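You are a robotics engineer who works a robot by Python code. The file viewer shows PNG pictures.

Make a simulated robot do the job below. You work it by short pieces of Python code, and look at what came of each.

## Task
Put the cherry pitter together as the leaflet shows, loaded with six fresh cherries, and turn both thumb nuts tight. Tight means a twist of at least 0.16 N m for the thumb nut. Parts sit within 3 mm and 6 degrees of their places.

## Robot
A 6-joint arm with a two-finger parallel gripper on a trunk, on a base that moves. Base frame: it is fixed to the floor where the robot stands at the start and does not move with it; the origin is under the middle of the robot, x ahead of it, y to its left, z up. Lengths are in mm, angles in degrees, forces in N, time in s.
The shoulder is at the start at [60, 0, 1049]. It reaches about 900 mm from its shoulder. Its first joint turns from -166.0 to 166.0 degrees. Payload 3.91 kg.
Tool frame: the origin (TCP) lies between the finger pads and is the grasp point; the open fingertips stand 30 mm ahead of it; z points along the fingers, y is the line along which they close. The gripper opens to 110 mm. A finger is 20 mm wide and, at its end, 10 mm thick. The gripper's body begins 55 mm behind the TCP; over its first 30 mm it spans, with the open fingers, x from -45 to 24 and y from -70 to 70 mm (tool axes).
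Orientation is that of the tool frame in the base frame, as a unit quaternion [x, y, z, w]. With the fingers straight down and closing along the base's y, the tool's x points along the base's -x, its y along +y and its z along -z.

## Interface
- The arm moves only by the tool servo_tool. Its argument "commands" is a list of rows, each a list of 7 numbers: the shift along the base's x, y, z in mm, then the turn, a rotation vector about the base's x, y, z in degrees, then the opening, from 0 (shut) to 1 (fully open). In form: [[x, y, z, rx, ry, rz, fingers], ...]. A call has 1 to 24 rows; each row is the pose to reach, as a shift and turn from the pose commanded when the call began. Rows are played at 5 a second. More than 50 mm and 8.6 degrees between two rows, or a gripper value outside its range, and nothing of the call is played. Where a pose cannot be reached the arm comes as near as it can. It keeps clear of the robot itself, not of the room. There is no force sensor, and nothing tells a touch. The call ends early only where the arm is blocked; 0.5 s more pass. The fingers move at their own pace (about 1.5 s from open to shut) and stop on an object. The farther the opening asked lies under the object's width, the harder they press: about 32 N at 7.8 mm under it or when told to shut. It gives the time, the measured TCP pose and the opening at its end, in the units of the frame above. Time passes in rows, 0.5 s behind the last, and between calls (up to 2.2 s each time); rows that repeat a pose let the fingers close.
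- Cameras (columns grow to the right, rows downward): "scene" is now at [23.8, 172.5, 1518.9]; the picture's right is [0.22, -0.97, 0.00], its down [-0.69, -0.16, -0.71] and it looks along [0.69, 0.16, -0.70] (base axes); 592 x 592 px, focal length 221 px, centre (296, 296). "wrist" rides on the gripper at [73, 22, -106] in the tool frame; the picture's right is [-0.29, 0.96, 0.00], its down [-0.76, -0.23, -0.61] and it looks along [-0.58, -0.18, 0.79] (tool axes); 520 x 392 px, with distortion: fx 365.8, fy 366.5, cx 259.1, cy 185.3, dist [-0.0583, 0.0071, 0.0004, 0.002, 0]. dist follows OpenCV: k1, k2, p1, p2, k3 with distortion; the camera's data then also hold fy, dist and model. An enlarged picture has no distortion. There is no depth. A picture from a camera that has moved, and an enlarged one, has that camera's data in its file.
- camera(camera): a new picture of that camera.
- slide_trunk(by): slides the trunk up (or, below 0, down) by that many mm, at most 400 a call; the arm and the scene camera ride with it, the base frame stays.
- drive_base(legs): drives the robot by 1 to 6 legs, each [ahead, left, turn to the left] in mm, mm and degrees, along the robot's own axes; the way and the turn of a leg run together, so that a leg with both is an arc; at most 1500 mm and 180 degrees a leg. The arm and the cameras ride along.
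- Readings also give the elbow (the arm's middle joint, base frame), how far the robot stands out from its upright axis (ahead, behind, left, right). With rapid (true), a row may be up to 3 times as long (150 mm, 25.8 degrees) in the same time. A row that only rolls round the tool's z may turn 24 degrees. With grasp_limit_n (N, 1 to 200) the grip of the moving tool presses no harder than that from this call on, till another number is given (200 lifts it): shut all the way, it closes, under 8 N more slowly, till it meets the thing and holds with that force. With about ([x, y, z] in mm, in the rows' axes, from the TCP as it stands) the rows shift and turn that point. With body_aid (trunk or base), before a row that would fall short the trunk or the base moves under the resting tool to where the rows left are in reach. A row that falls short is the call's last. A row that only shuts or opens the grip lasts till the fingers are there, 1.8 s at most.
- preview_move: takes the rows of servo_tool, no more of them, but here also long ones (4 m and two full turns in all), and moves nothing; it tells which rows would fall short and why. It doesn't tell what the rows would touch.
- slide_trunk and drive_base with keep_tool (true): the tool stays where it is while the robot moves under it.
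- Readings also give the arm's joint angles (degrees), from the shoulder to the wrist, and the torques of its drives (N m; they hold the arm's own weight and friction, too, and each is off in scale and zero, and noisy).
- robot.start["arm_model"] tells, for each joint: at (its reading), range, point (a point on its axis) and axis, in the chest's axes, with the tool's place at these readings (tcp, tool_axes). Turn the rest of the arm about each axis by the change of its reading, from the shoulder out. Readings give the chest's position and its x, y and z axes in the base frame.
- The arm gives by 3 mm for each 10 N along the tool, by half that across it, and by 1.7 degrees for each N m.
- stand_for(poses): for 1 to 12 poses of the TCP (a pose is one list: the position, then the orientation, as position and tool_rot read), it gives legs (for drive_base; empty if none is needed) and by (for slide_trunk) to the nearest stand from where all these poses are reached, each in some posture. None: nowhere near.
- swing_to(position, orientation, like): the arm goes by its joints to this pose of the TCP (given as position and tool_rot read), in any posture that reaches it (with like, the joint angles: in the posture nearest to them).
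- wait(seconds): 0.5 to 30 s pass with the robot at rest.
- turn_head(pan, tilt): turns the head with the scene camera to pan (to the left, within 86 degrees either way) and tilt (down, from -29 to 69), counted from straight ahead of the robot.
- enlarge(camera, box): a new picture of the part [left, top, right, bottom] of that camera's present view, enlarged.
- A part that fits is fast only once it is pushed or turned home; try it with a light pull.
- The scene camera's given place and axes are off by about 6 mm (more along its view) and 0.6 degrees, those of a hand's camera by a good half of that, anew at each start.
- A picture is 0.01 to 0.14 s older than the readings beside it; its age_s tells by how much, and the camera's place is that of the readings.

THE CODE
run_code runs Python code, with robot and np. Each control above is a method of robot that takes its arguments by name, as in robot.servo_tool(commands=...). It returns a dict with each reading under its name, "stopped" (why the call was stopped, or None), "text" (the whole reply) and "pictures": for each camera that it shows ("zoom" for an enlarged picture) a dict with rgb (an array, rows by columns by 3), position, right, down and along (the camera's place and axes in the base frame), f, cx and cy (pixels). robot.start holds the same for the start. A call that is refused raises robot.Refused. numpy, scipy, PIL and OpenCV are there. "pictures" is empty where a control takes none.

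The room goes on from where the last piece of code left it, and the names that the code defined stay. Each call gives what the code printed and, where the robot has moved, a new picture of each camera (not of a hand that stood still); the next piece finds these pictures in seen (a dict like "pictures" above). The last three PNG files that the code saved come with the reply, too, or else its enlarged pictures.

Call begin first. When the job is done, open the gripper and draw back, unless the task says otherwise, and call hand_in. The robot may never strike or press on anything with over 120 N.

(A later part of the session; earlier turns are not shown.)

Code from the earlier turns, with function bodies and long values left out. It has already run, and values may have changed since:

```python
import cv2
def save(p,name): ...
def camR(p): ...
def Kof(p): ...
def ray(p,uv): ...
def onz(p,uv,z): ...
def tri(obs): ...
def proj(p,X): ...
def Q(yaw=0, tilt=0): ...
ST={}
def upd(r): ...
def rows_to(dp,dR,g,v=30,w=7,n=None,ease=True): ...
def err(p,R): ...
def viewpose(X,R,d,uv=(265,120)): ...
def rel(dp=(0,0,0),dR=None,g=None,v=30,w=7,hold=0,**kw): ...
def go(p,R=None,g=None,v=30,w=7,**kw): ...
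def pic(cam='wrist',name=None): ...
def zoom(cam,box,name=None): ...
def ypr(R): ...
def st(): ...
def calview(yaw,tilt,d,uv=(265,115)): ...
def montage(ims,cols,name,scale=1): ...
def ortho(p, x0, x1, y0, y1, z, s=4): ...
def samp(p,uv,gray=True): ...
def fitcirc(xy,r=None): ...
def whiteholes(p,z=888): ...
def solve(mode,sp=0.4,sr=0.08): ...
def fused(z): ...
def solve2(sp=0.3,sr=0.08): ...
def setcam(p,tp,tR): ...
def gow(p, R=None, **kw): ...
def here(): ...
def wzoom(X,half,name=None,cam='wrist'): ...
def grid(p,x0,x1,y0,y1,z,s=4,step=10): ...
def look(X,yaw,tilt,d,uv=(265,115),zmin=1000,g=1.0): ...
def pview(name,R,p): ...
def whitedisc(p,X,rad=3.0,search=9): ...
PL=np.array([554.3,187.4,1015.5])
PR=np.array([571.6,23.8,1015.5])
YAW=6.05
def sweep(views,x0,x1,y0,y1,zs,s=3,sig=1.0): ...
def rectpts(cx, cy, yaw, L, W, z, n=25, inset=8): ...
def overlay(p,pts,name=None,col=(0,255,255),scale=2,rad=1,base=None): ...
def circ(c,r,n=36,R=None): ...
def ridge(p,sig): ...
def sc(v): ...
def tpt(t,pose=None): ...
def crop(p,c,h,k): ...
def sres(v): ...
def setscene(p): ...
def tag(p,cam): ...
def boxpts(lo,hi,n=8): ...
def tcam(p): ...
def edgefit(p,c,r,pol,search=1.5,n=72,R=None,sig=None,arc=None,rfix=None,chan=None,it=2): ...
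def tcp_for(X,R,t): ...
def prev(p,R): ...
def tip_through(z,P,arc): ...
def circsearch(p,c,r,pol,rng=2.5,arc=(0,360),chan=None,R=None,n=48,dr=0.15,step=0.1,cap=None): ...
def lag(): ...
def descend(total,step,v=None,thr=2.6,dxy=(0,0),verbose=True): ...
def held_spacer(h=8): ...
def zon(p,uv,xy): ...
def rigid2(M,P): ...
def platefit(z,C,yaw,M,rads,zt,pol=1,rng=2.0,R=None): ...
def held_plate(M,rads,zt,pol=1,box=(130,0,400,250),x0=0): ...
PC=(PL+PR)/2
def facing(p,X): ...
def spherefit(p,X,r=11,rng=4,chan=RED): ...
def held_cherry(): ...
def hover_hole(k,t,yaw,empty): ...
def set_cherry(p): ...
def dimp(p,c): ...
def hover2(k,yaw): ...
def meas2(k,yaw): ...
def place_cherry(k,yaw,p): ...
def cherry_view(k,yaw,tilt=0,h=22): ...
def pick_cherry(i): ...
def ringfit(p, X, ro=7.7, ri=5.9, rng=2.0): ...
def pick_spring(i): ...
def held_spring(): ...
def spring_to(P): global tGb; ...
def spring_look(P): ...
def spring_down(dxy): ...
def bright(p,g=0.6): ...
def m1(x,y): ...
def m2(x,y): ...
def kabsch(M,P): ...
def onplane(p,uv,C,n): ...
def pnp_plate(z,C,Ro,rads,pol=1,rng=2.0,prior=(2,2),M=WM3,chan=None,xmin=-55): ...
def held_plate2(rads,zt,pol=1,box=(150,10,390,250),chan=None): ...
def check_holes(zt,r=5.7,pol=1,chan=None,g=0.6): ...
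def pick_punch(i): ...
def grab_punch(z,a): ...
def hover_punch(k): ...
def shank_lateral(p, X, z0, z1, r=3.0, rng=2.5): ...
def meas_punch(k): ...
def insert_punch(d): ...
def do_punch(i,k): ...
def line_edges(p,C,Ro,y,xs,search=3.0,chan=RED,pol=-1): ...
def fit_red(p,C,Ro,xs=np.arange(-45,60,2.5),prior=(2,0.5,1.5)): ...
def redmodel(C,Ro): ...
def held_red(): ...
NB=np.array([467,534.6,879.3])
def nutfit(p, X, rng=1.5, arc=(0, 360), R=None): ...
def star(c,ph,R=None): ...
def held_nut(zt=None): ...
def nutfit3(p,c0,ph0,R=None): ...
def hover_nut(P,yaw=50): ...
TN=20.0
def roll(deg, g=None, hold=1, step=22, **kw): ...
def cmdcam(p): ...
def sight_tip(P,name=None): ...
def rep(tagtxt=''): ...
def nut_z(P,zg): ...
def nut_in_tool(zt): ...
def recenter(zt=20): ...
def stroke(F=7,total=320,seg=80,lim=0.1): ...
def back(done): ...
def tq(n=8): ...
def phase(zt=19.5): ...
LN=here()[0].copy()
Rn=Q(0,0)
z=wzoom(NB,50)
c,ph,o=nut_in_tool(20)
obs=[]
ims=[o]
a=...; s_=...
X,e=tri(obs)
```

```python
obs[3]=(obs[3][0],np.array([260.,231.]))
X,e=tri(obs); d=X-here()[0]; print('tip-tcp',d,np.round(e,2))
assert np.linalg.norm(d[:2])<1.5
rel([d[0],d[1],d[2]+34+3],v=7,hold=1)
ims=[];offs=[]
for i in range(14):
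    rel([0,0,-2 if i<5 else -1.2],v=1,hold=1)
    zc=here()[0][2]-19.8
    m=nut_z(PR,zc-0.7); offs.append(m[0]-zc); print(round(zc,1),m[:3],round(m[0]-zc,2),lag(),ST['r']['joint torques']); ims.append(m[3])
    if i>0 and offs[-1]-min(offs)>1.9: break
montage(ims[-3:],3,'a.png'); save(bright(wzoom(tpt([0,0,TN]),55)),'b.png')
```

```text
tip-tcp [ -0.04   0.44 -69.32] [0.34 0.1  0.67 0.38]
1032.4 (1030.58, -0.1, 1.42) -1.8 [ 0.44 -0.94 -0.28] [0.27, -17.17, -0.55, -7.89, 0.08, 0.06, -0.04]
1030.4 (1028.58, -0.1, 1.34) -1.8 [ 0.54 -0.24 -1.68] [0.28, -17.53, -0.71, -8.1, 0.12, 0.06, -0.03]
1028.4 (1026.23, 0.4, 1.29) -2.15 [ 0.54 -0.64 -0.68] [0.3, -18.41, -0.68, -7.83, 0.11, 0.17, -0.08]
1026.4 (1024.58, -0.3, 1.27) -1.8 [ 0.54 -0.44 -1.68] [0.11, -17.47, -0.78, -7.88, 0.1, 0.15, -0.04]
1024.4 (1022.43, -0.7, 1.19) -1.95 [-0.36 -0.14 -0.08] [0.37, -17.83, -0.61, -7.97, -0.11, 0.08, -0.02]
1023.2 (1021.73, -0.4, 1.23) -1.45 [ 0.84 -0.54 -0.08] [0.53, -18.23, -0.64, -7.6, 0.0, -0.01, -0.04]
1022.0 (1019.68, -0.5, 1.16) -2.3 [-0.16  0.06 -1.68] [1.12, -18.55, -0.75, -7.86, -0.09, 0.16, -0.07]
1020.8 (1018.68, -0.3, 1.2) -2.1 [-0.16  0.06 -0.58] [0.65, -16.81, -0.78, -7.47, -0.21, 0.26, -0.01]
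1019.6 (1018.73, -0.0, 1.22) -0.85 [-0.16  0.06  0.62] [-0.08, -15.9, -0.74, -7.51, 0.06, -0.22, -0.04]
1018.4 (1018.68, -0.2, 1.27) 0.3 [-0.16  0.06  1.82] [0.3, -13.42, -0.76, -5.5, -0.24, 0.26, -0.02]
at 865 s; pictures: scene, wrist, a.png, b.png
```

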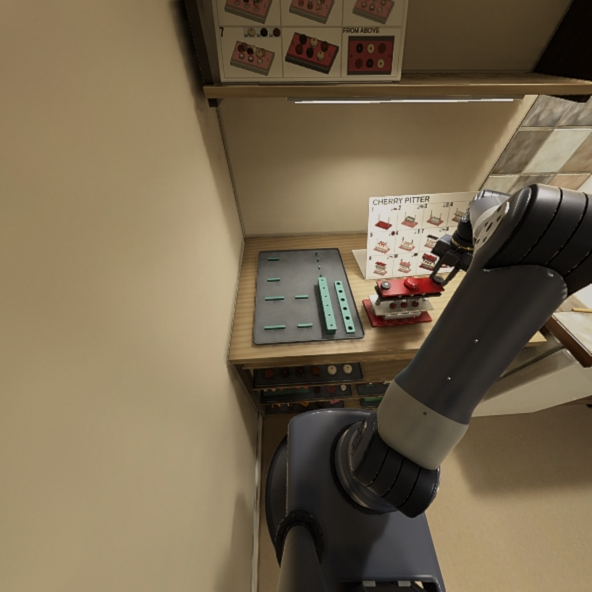

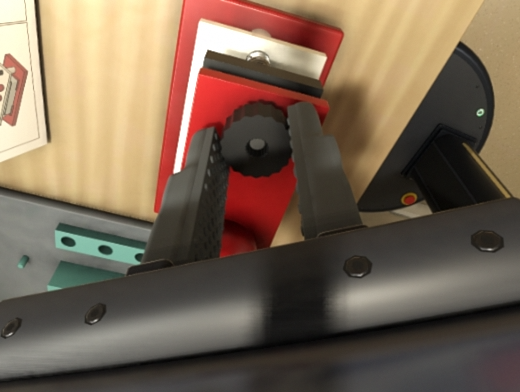

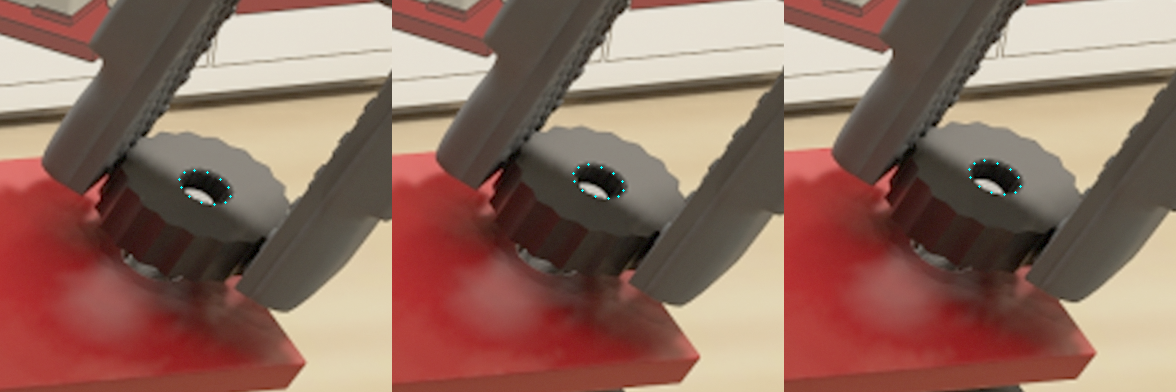

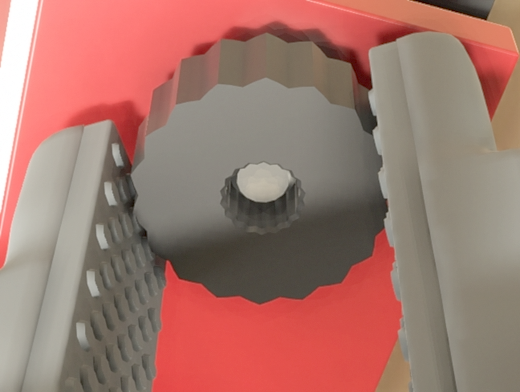

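```python
for i in range(4):
    r=roll(-80,step=14); rep()
    assert not r.get('bad')
rel([0,0,0.8],v=1); back(320)
m=nut_z(PR,1017.6); ZN=m[0]; print('nut top',m[:3])
assert ZN<1018.2
for n in range(3):
    recenter(); done,hit=stroke(lim=0.13)
    if hit: break
    back(done); m=nut_z(PR,ZN-1.1); ZN=m[0]; print('nut top',m[:3])
montage([m[3],bright(wzoom(tpt([0,0,TN]),55))],2,'a.png')
```

```text
yaw 48.0 j7 -80.5 rot err [-0.22  0.04  0.3 ] lag [-0.4  0.3  1.4] tq [-0.01, -14.57, -0.52, -6.89, 0.1, -0.13, -0.02] w 29.2
 yaw -32.0 j7 -0.5 rot err [-0.12  0.31  0.21] lag [ 0.6 -1.1  1.6] tq [-0.34, -14.89, -0.6, -6.8, 0.06, -0.33, 0.01] w 29.2
 yaw -112.0 j7 79.5 rot err [0.13 0.09 0.18] lag [ 0.8 -1.1  1.3] tq [0.57, -15.13, -0.57, -5.62, -0.16, 0.14, -0.08] w 29.2
 yaw 168.0 j7 159.4 rot err [-0.09 -0.07  0.19] lag [ 0.8 -1.3  1.1] tq [0.19, -16.57, -0.73, -6.55, -0.21, 0.09, 0.05] w 29.2
nut top (1017.5, -0.2, 1.3)
nut in tool [ 0.06 -0.15 18.84] 17.7 0.47
 yaw 48.0 j7 -80.2 rot err [ 0.25  0.12 -0.06] lag [ 0.   0.6 -1.7] tq [0.5, -18.14, -0.8, -8.79, -0.12, 0.22, 0.02] w 29.1
 yaw -32.0 j7 -0.1 rot err [ 0.46  0.27 -0.38] lag [-0.1 -0.9 -1.4] tq [-0.57, -18.01, -0.69, -9.6, 0.15, -0.34, 0.01] w 29.1
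 yaw -112.0 j7 79.7 rot err [0.07 0.19 0.02] lag [-0.1 -0.9 -1.6] tq [-0.34, -18.75, -0.65, -9.08, 0.14, -0.37, 0.08] w 29.1
 yaw 168.0 j7 159.6 rot err [0.29 0.23 0.08] lag [-0.1 -0.8 -1.2] tq [-0.37, -18.29, -0.81, -9.48, 0.17, -0.4, 0.01] w 29.1
nut top (1016.4, -0.3, 1.38)
nut in tool [-0.62 -0.14 19.7 ] 14.4 0.48
 yaw 48.0 j7 -80.2 rot err [ 0.25  0.12 -0.17] lag [ 0.1 -0.3 -1.2] tq [0.33, -18.0, -0.83, -8.61, -0.13, 0.32, 0.01] w 29.3
 yaw -32.0 j7 -0.1 rot err [-0.02 -0.19 -0.27] lag [ 0.1 -0.8 -1. ] tq [-1.1, -18.69, -0.42, -7.42, 0.41, 0.52, -0.01] w 29.3
 yaw -112.0 j7 79.9 rot err [-0.02  0.12 -0.23] lag [ 0.1 -2.1 -1. ] tq [-2.24, -18.77, -0.73, -8.11, 0.67, 0.1, 0.02] w 29.3
 yaw 168.0 j7 160.2 rot err [-0.28  0.29 -0.15] lag [ 0.9 -0.2 -1.9] tq [-2.47, -18.02, -0.54, -8.54, 0.62, 0.19, -0.02] w 29.4
nut top (1015.4, -0.3, 1.52)
nut in tool [ 0.18  0.45 20.36] 14.1 0.46
 yaw 48.0 j7 -80.4 rot err [ 0.3   0.02 -0.06] lag [ 1.2  0.2 -1.4] tq [0.71, -18.1, -0.55, -8.06, -0.15, 0.28, 0.02] w 29.4
 yaw -32.0 j7 -0.5 rot err [ 0.04  0.03 -0.01] lag [ 0.8 -1.3 -2. ] tq [0.43, -17.84, -0.53, -8.15, -0.12, 0.29, 0.02] w 29.4
 yaw -112.0 j7 79.8 rot err [ 0.29  0.06 -0.23] lag [ 0.8 -1.3 -2.3] tq [0.28, -18.57, -0.96, -8.25, -0.15, 0.16, 0.02] w 29.4
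 yaw 168.0 j7 159.5 rot err [0.04 0.03 0.19] lag [ 1.1 -1.5 -2.3] tq [1.05, -17.33, -0.95, -6.9, -0.1, 0.21, 0.02] w 29.4
nut top (1015.05, -0.2, 1.01)
at 917 s; pictures: scene, wrist, a.png
```

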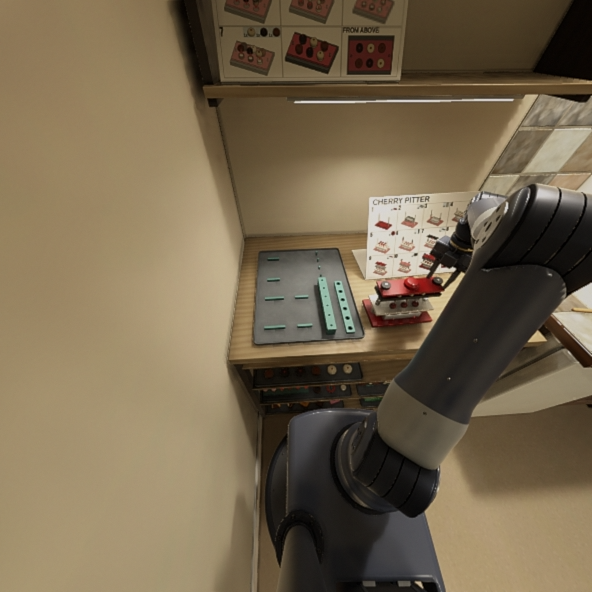

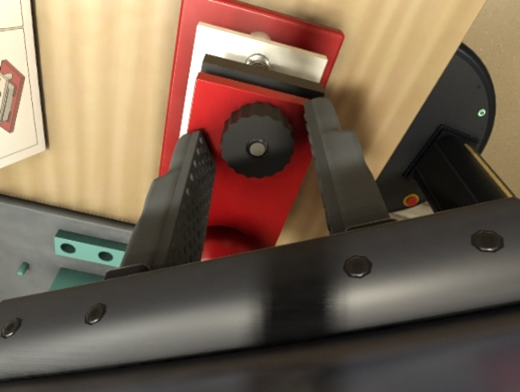

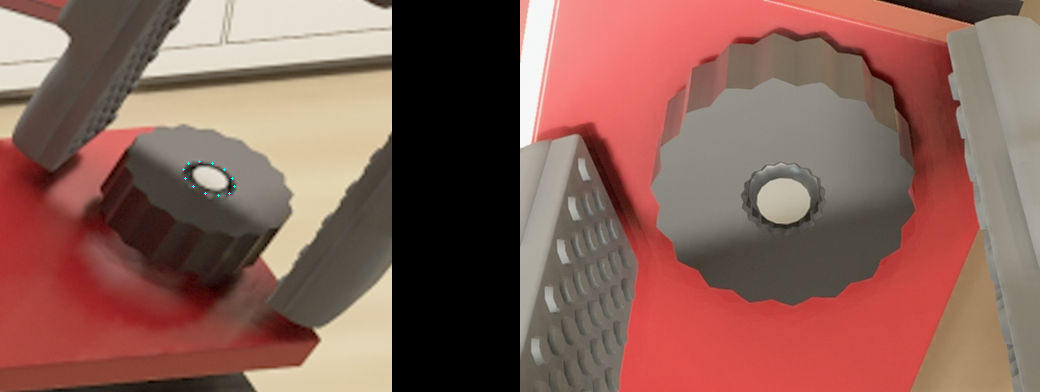

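```python
recenter()
rel(g=0,hold=1,grasp_limit_n=7); p0=phase(20); print(p0); done=0
for i in range(11):
    roll(-27,step=9,hold=0); done+=27; t7=ST['r']['joint torques'][6]; p1=phase(20); dp=(p1[0]-p0[0]+10)%20-10; print(done,t7,p1,round(dp,1),ST['w']); p0=p1
    if abs(dp)>4: break
```

```text
nut in tool [ 0.1   0.32 19.35] 12.7 0.47
(np.float64(13.1), np.float64(0.56), [0.19, 0.26])
27 0.05 (np.float64(13.2), np.float64(0.59), [0.18, 0.26]) 0.1 28.8
54 0.0 (np.float64(13.0), np.float64(0.56), [0.15, 0.27]) -0.2 28.8
81 0.03 (np.float64(13.4), np.float64(0.51), [0.13, 0.28]) 0.4 28.8
108 0.05 (np.float64(13.1), np.float64(0.47), [0.14, 0.32]) -0.3 28.8
135 0.03 (np.float64(13.8), np.float64(0.45), [0.18, 0.24]) 0.7 28.8
162 0.08 (np.float64(17.9), np.float64(0.53), [0.3, 0.25]) 4.1 29.6
at 925 s; pictures: scene, wrist, 1297_zoom.png, 1299_zoom.png, 1301_zoom.png
```

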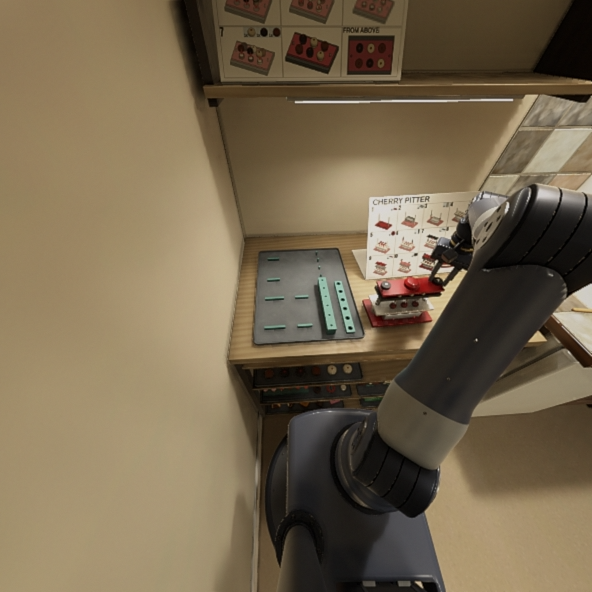

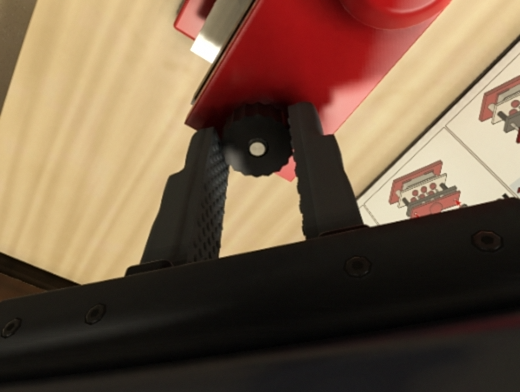

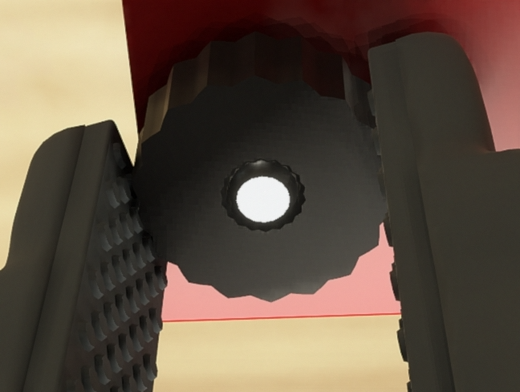

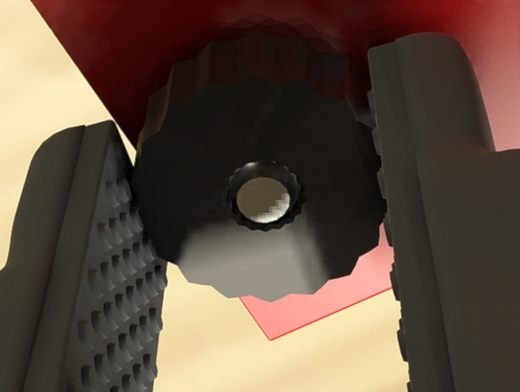

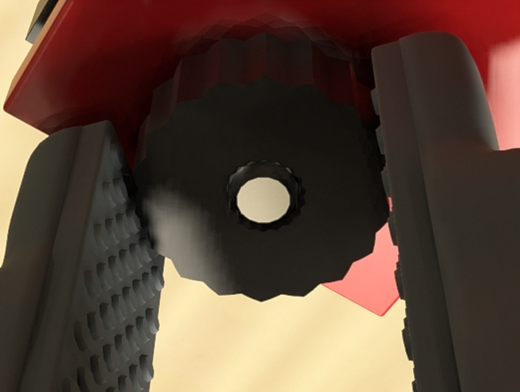

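```python
rel(g=40/110,hold=1); print('zero',tq(10))
rel(g=0,hold=1,grasp_limit_n=18); p0=phase(20); print(p0,ST['w'],tq(3))
for i in range(8):
    roll(-3,step=3,hold=0); t7=ST['r']['joint torques'][6]; j7=ST['j'][6]; p1=phase(20); dp=(p1[0]-p0[0]+10)%20-10; print(i,'t7',t7,'j7',j7,'slip',round(dp,1),p1[2],ST['w'],ST['r']['joint torques']); p0=p1
    if abs(t7)>0.3: break
print(tq(3)); save(bright(wzoom(tpt([0,0,TN]),55)),'a.png')
```

```text
zero (-0.019, 0.006)
(np.float64(17.9), np.float64(0.5), [0.81, 0.17]) 28.9 (-0.007, 0.011)
0 t7 0.09 j7 4.2 slip -1.6 [0.49, 0.3] 28.9 [0.8, -16.85, -0.63, -7.11, -0.12, 0.23, 0.09]
1 t7 0.07 j7 7.1 slip -3.1 [0.1, 0.37] 28.8 [0.78, -17.35, -0.64, -7.12, -0.11, 0.1, 0.07]
2 t7 0.05 j7 10.5 slip -3.6 [0.54, 0.19] 28.7 [0.49, -17.92, -0.87, -8.06, -0.12, 0.34, 0.05]
3 t7 0.19 j7 13.3 slip -2.6 [0.33, 0.29] 28.4 [0.69, -18.08, -0.53, -8.5, -0.09, 0.2, 0.19]
4 t7 0.18 j7 16.2 slip -0.7 [0.2, 0.32] 28.4 [0.91, -17.83, -0.71, -8.75, -0.04, 0.25, 0.18]
5 t7 0.22 j7 19.0 slip -0.5 [0.1, 0.34] 28.4 [2.43, -18.07, -0.52, -8.78, -0.45, -0.04, 0.22]
6 t7 0.24 j7 21.9 slip -0.5 [0.06, 0.36] 28.4 [1.02, -18.06, -0.65, -8.57, -0.09, 0.27, 0.24]
7 t7 0.22 j7 24.9 slip -0.9 [0.12, 0.27] 28.4 [2.06, -18.52, -0.64, -8.41, -0.36, 0.03, 0.22]
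(0.207, 0.026)
at 939 s; pictures: scene, wrist, a.png
```

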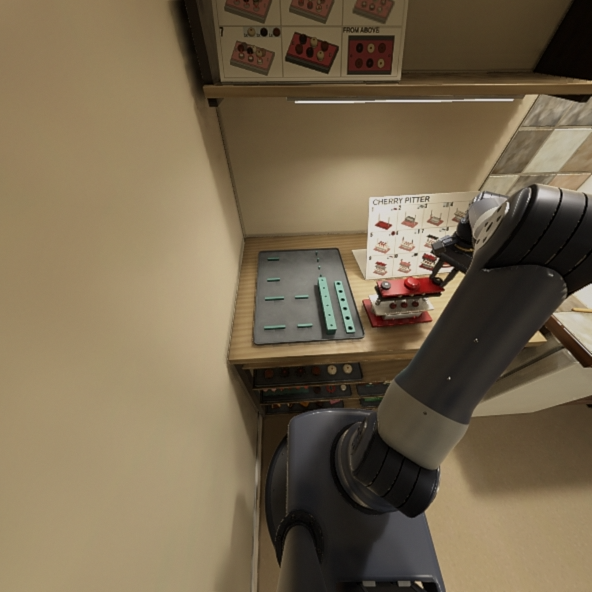

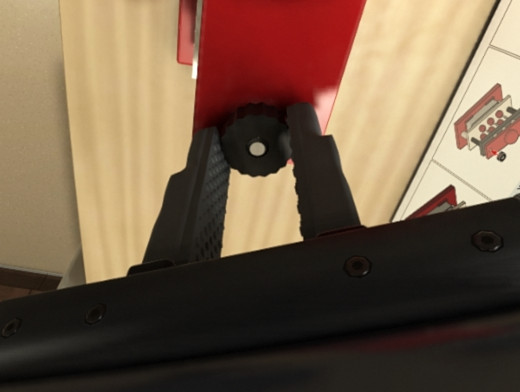

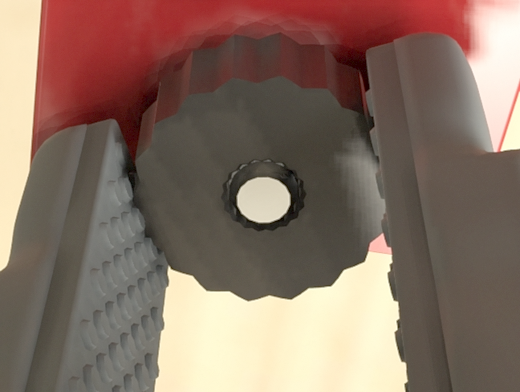

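```python
for i in range(6):
    roll(-3,step=3,hold=0); t7=ST['r']['joint torques'][6]; t=tq(3); p1=phase(20); dp=(p1[0]-p0[0]+10)%20-10; print(i,'t7',t7,t,'j7',ST['j'][6],'slip',round(dp,1),p1[2],ST['w']); p0=p1
    if (t7+3*t[0])/4>0.275: break
print(tq(6)); save(bright(wzoom(tpt([0,0,TN]),55)),'a.png')
```

```text
0 t7 0.3 (0.207, 0.033) j7 28.3 slip -1.5 [0.32, 0.3] 28.2
1 t7 0.21 (0.23, 0.017) j7 30.9 slip -0.1 [0.3, 0.32] 28.2
2 t7 0.35 (0.2, 0.021) j7 34.2 slip -0.8 [0.28, 0.27] 28.2
3 t7 0.27 (0.253, 0.011) j7 37.3 slip -1.3 [0.13, 0.24] 28.9
4 t7 0.24 (0.183, 0.011) j7 40.3 slip -2.7 [0.66, 0.23] 28.8
5 t7 0.21 (0.163, 0.01) j7 43.2 slip -3.2 [0.78, 0.4] 29.1
(0.16, 0.011)
at 954 s; pictures: scene, wrist, a.png
```

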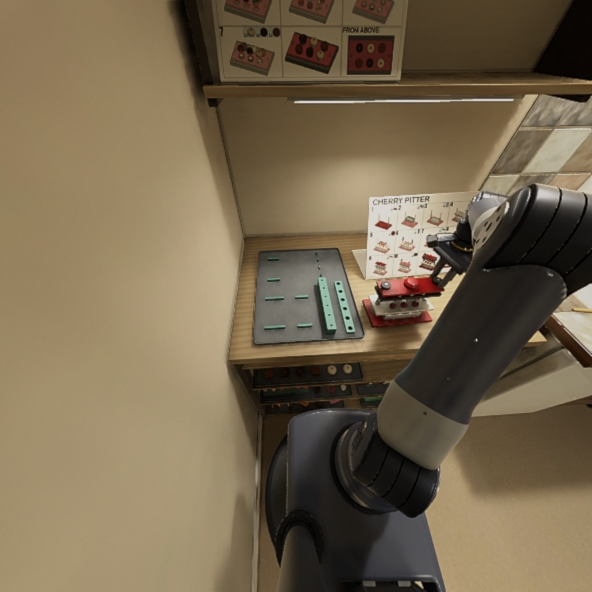

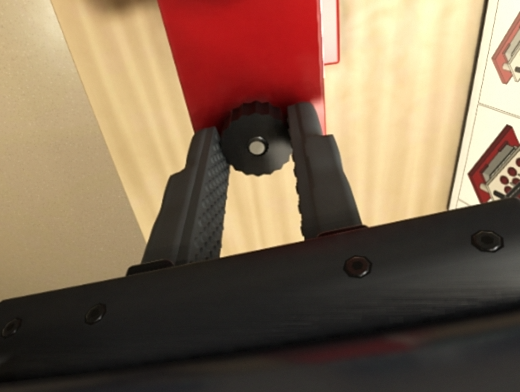

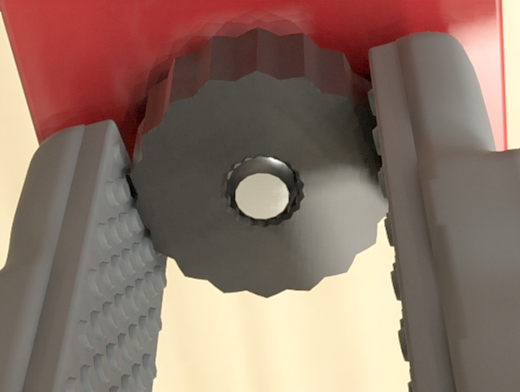

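```python
rel(g=44/110,hold=1); print('zero',tq(6)); RN=here()[0].copy()
rel([0,0,25],v=8); rel([0,0,45])
roll(90-ypr(ST['cR'])[0])
gow([LN[0],LN[1],1100]); gow([LN[0],LN[1],LN[2]-75+14],v=12); rel([0,0,-13],v=4,hold=1); st()
recenter(21)
print('zero',tq(10))
rel(g=0,hold=1,grasp_limit_n=18); p0=phase(20); print(p0,ST['w'])
turned=0
for i in range(20):
    roll(-3,step=3,hold=0); t7=ST['r']['joint torques'][6]; t=tq(2); p1=phase(20); dp=(p1[0]-p0[0]+10)%20-10; turned+=3+dp
    print(i,'t7',t7,t[0],'j7',ST['j'][6],'slip',round(dp,1),'turned',round(turned,1),p1[1:],ST['w']); p0=p1
    if (t7+2*t[0])/3>0.29 or turned>21: break
save(bright(wzoom(tpt([0,0,TN]),55)),'a.png')
```

```text
zero (-0.012, 0.007)
cmd [ 554.81  188.15 1036.71] [90. -0.  0.] | meas-cmd [-1.01 -1.65 -0.71] [-0.08  0.24  0.  ] w 44.0 j [14.9, 26.3, 0.0, 84.6, -0.1, 69.4, -104.9] t 966.3 trunk 101.0
nut in tool [ 0.34  0.44 20.87] 5.3 0.61
zero (-0.008, 0.007)
(np.float64(5.4), np.float64(0.67), [-0.2, 0.03]) 28.9
0 t7 0.21 0.165 j7 -102.5 slip 0.0 turned 3.0 (np.float64(0.64), [-0.2, 0.02]) 28.9
1 t7 0.19 0.17 j7 -99.4 slip -1.1 turned 4.9 (np.float64(0.62), [0.03, 0.01]) 28.8
2 t7 0.17 0.19 j7 -96.3 slip -2.6 turned 5.3 (np.float64(0.6), [-0.42, 0.04]) 28.8
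3 t7 0.08 0.165 j7 -93.3 slip -3.2 turned 5.1 (np.float64(0.64), [-0.07, 0.08]) 29.0
4 t7 0.12 0.07 j7 -90.7 slip -2.6 turned 5.5 (np.float64(0.62), [-0.64, 0.07]) 29.3
5 t7 0.07 0.04 j7 -87.5 slip -3.1 turned 5.4 (np.float64(0.6), [-0.56, 0.13]) 28.8
6 t7 -0.06 0.01 j7 -84.4 slip -3.3 turned 5.1 (np.float64(0.58), [-0.27, 0.17]) 28.5
7 t7 0.17 0.155 j7 -81.6 slip -2.7 turned 5.4 (np.float64(0.58), [-0.01, 0.2]) 28.7
8 t7 0.2 0.21 j7 -78.7 slip -1.6 turned 6.8 (np.float64(0.58), [-0.33, 0.21]) 28.1
9 t7 0.24 0.225 j7 -75.4 slip -0.9 turned 8.9 (np.float64(0.59), [-0.16, 0.2]) 28.1
10 t7 0.29 0.24 j7 -72.8 slip -0.5 turned 11.4 (np.float64(0.54), [-0.07, 0.21]) 28.3
11 t7 0.25 0.22 j7 -69.7 slip -0.5 turned 13.9 (np.float64(0.55), [0.03, 0.22]) 28.7
12 t7 0.31 0.205 j7 -66.5 slip -0.2 turned 16.7 (np.float64(0.56), [0.03, 0.23]) 28.7
13 t7 0.31 0.235 j7 -63.5 slip -2.0 turned 17.7 (np.float64(0.54), [0.23, 0.23]) 28.6
14 t7 0.21 0.18 j7 -60.9 slip -2.8 turned 17.9 (np.float64(0.54), [-0.4, 0.23]) 29.0
15 t7 0.23 0.205 j7 -57.7 slip -3.0 turned 17.9 (np.float64(0.55), [-0.45, 0.27]) 29.0
16 t7 0.22 0.155 j7 -54.6 slip -3.1 turned 17.8 (np.float64(0.57), [-0.36, 0.23]) 28.9
17 t7 0.17 0.135 j7 -51.5 slip -3.2 turned 17.6 (np.float64(0.59), [-0.51, 0.24]) 29.2
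18 t7 0.12 0.11 j7 -48.2 slip -3.1 turned 17.5 (np.float64(0.61), [-0.72, 0.19]) 29.2
19 t7 0.15 0.08 j7 -45.4 slip -2.7 turned 17.8 (np.float64(0.61), [-0.52, 0.19]) 28.6
at 1005 s; pictures: scene, wrist, a.png
```

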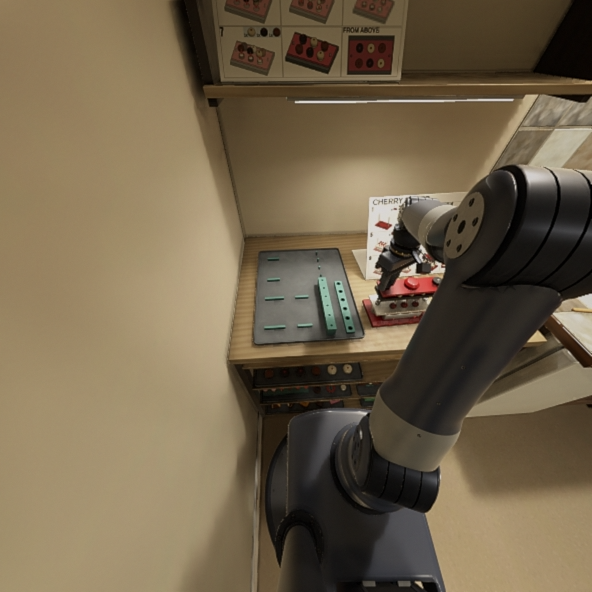

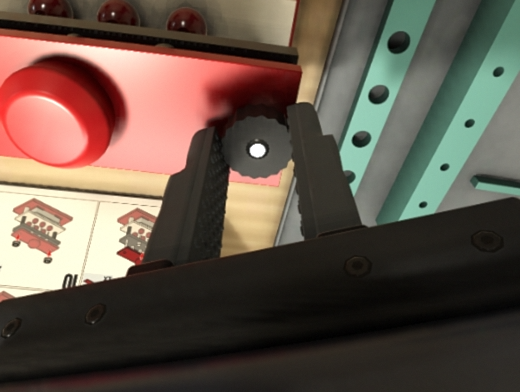

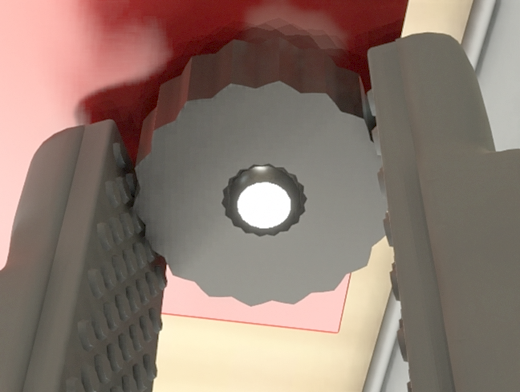

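```python
rel(g=44/110,hold=1); rel([0,0,25],v=8); rel([0,0,45])
roll(60-ypr(ST['cR'])[0])
gow([RN[0],RN[1],1100]); gow(RN+[0,0,14],v=12); rel([0,0,-13],v=4,hold=1); st()
recenter(21)
print('zero',tq(6))
rel(g=0,hold=1,grasp_limit_n=18); p0=phase(20); print(p0,ST['w'])
turned=0
for i in range(8):
    roll(-3,step=3,hold=0); t7=ST['r']['joint torques'][6]; t=tq(2); p1=phase(20); dp=(p1[0]-p0[0]+10)%20-10; turned+=3+dp
    print(i,'t7',t7,t[0],'j7',ST['j'][6],'slip',round(dp,1),'turned',round(turned,1),p1[1:],ST['w']); p0=p1
    if (t7+2*t[0])/3>0.25: break
save(bright(wzoom(tpt([0,0,TN]),55)),'a.png')
```

```text
cmd [ 572.19   25.14 1037.21] [60. -0.  0.] | meas-cmd [ 0.91 -2.34 -1.41] [0.1  0.06 0.26] w 43.5 j [32.2, 38.1, 0.0, 66.2, 0.1, 75.9, -92.4] t 1013.2 trunk 101.0
nut in tool [-0.14  0.68 21.5 ] 10.2 0.51
zero (-0.002, 0.009)
(np.float64(10.2), np.float64(0.51), [-0.13, 0.25]) 28.7
0 t7 0.14 0.12 j7 -89.6 slip -2.7 turned 0.3 (np.float64(0.51), [-0.23, 0.18]) 28.5
1 t7 0.25 0.245 j7 -87.0 slip -2.6 turned 0.7 (np.float64(0.52), [0.2, 0.16]) 28.3
2 t7 0.27 0.29 j7 -83.7 slip -3.0 turned 0.7 (np.float64(0.51), [0.18, 0.13]) 28.5
at 1023 s; pictures: scene, wrist, a.png
```

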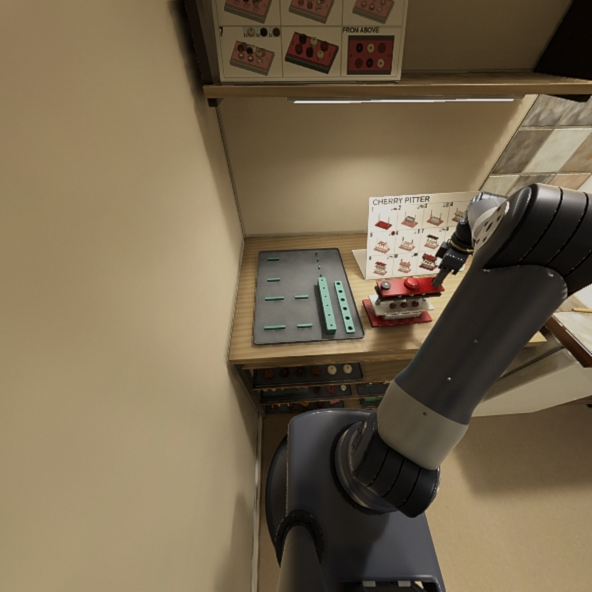

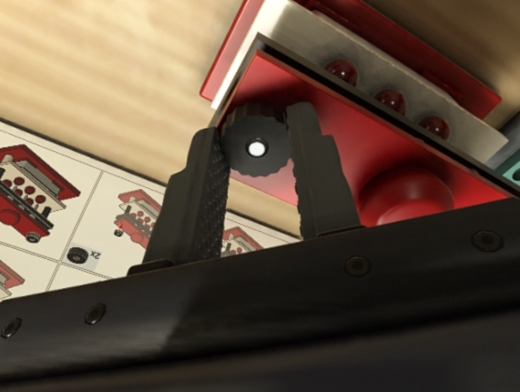

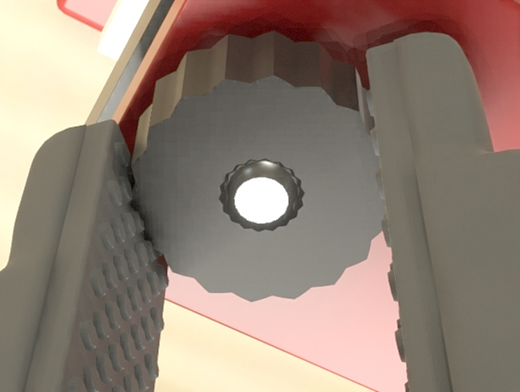

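```python
rel(g=46/110,hold=1); rel([0,0,25],v=8); rel([0,0,50])
BB=[[505,-5,865],[485,205,865],[625,10,865],[605,215,865],[572,24,1020],[554,187,1020]]
F=[]
R=Q(YAW+45,-15); gow(viewpose([563,105,980],R,300,(262,115)),R,hold=1,g=1); F.append(wzoom(BB,2))
gow([450,110,1110],Q(YAW,15))
R=Q(YAW,38); p=viewpose([563,105,950],R,300,(262,130)); print(p); prev(p,R); gow(p,R,hold=1); st(); F.append(wzoom(BB,2))
Z1=wzoom([[530,15,920],[515,190,920],[545,15,1000],[530,190,1000]],4)
def up(p): return p['rgb'][::-1,::-1].copy()
montage([up(f) for f in F],2,'a.png',1.4); save(cv2.resize(bright({'rgb':up(Z1)},0.7),None,fx=2,fy=2,interpolation=cv2.INTER_CUBIC),'b.png')
```

```text
[ 413.48  105.76 1033.36]
every row is in reach
cmd [ 414.82  106.78 1032.14] [ 5.8  37.98  0.05] | meas-cmd [-1.22 -0.38 -1.54] [-0.22  0.22 -0.07] w 110.4 j [52.8, 5.2, 0.0, 120.6, 49.1, 43.7, -92.2] t 1031.2 trunk 101.0
at 1031 s; pictures: scene, wrist, a.png, b.png
```

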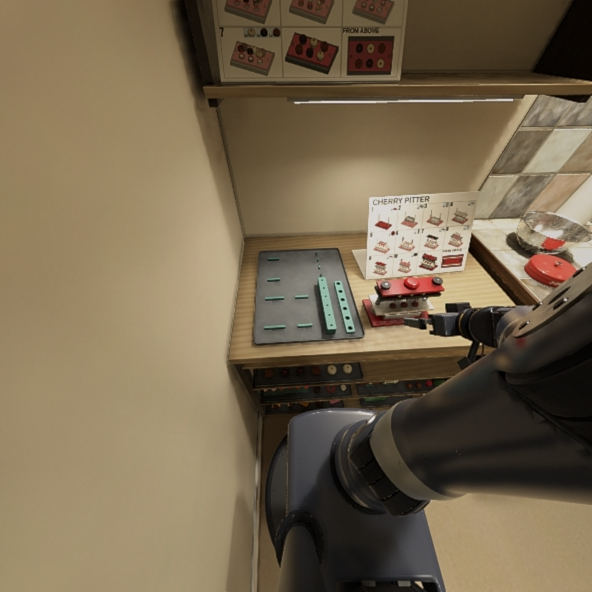

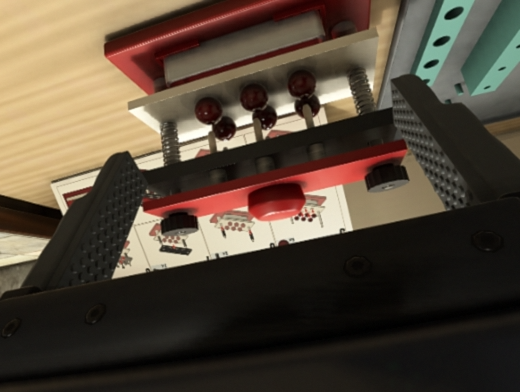

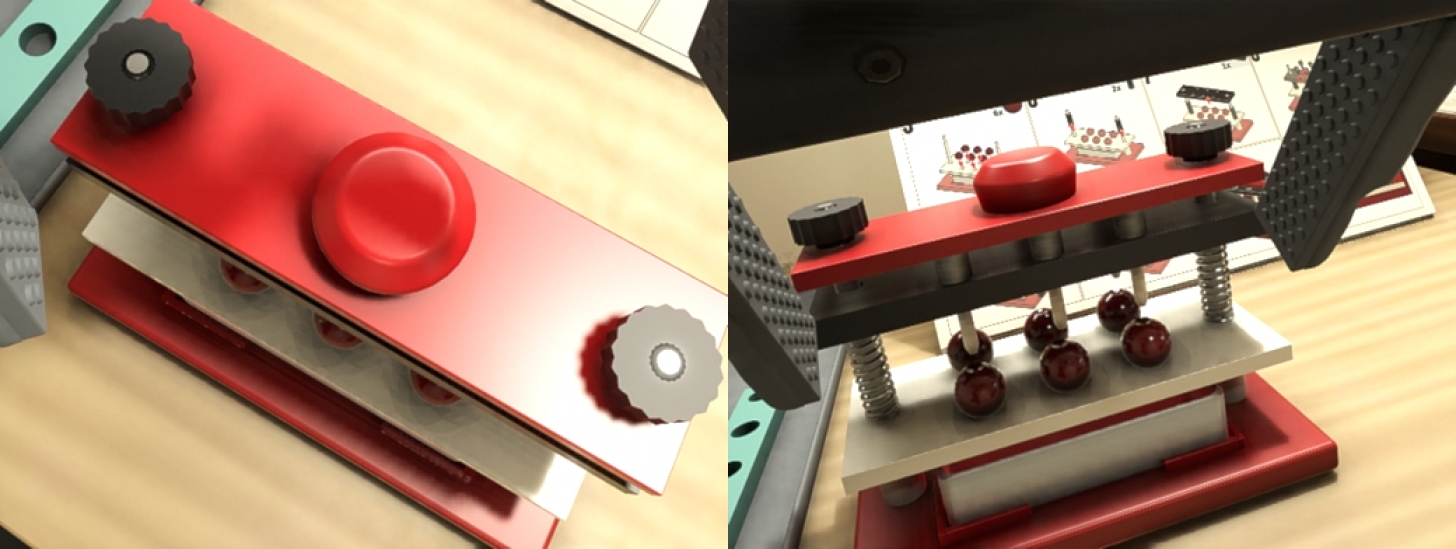

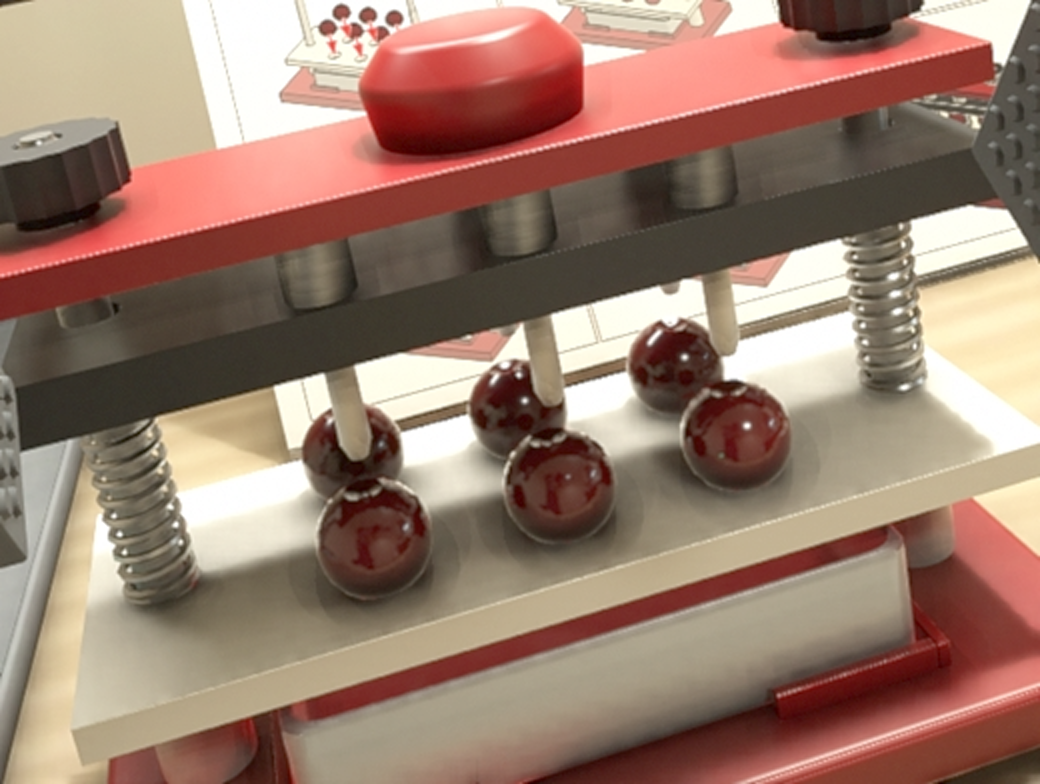

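```python
a=wzoom(PL-[0,0,14],30); b=wzoom(PR-[0,0,14],30)
montage([bright({'rgb':up(a)},0.6),bright({'rgb':up(b)},0.6)],2,'a.png',1.3)
gow([420,110,1120],Q(YAW,15)); gow([400,90,1180],Q(0,0),g=1.0,hold=1); st()
zoom('scene',[350,245,460,335],'b.png')
```

```text
cmd [ 401.34   91.03 1178.77] [-0.22 -0.03  0.04] | meas-cmd [-0.74 -1.63  1.33] [0.19 0.31 0.1 ] w 110.4 j [38.0, 5.6, 0.0, 84.3, 0.0, 90.4, -38.0] t 1033.6 trunk 101.0
at 1034 s; pictures: scene, wrist, a.png, b.png
```

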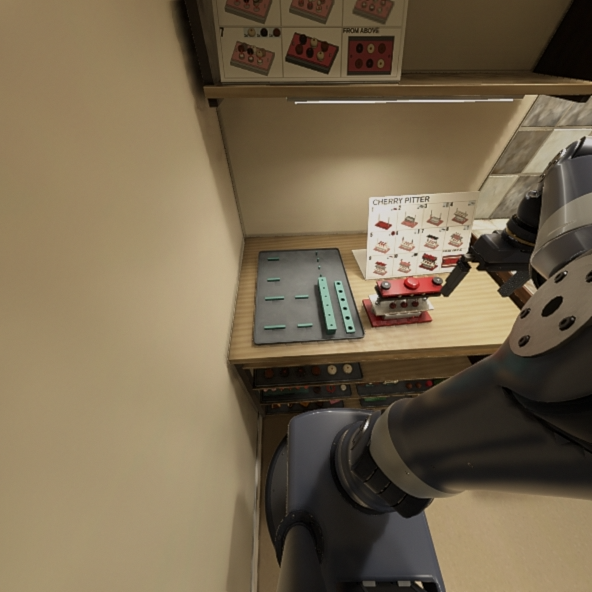

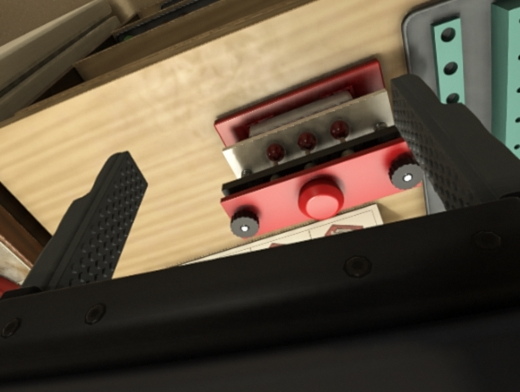

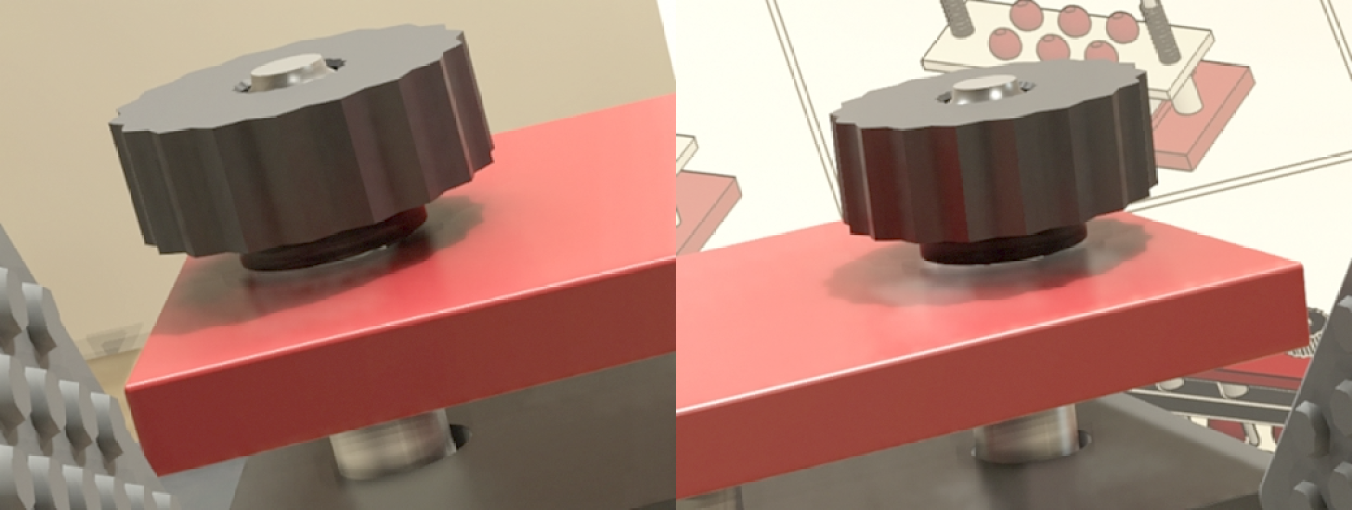

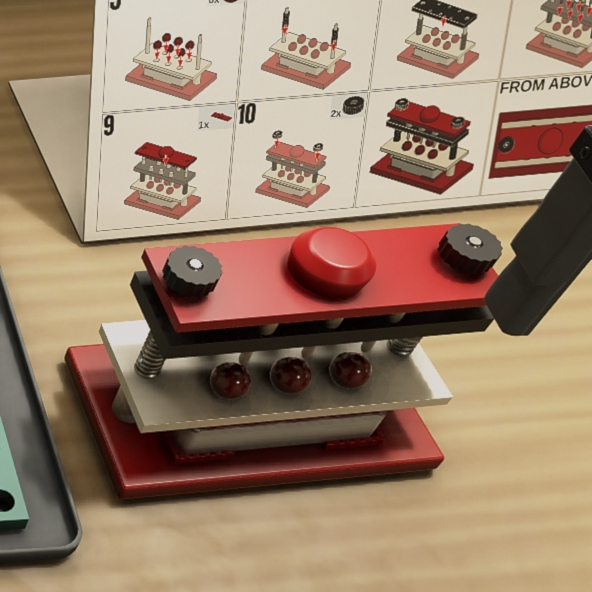

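Request:
hand_in()

```text
Handed in.
```

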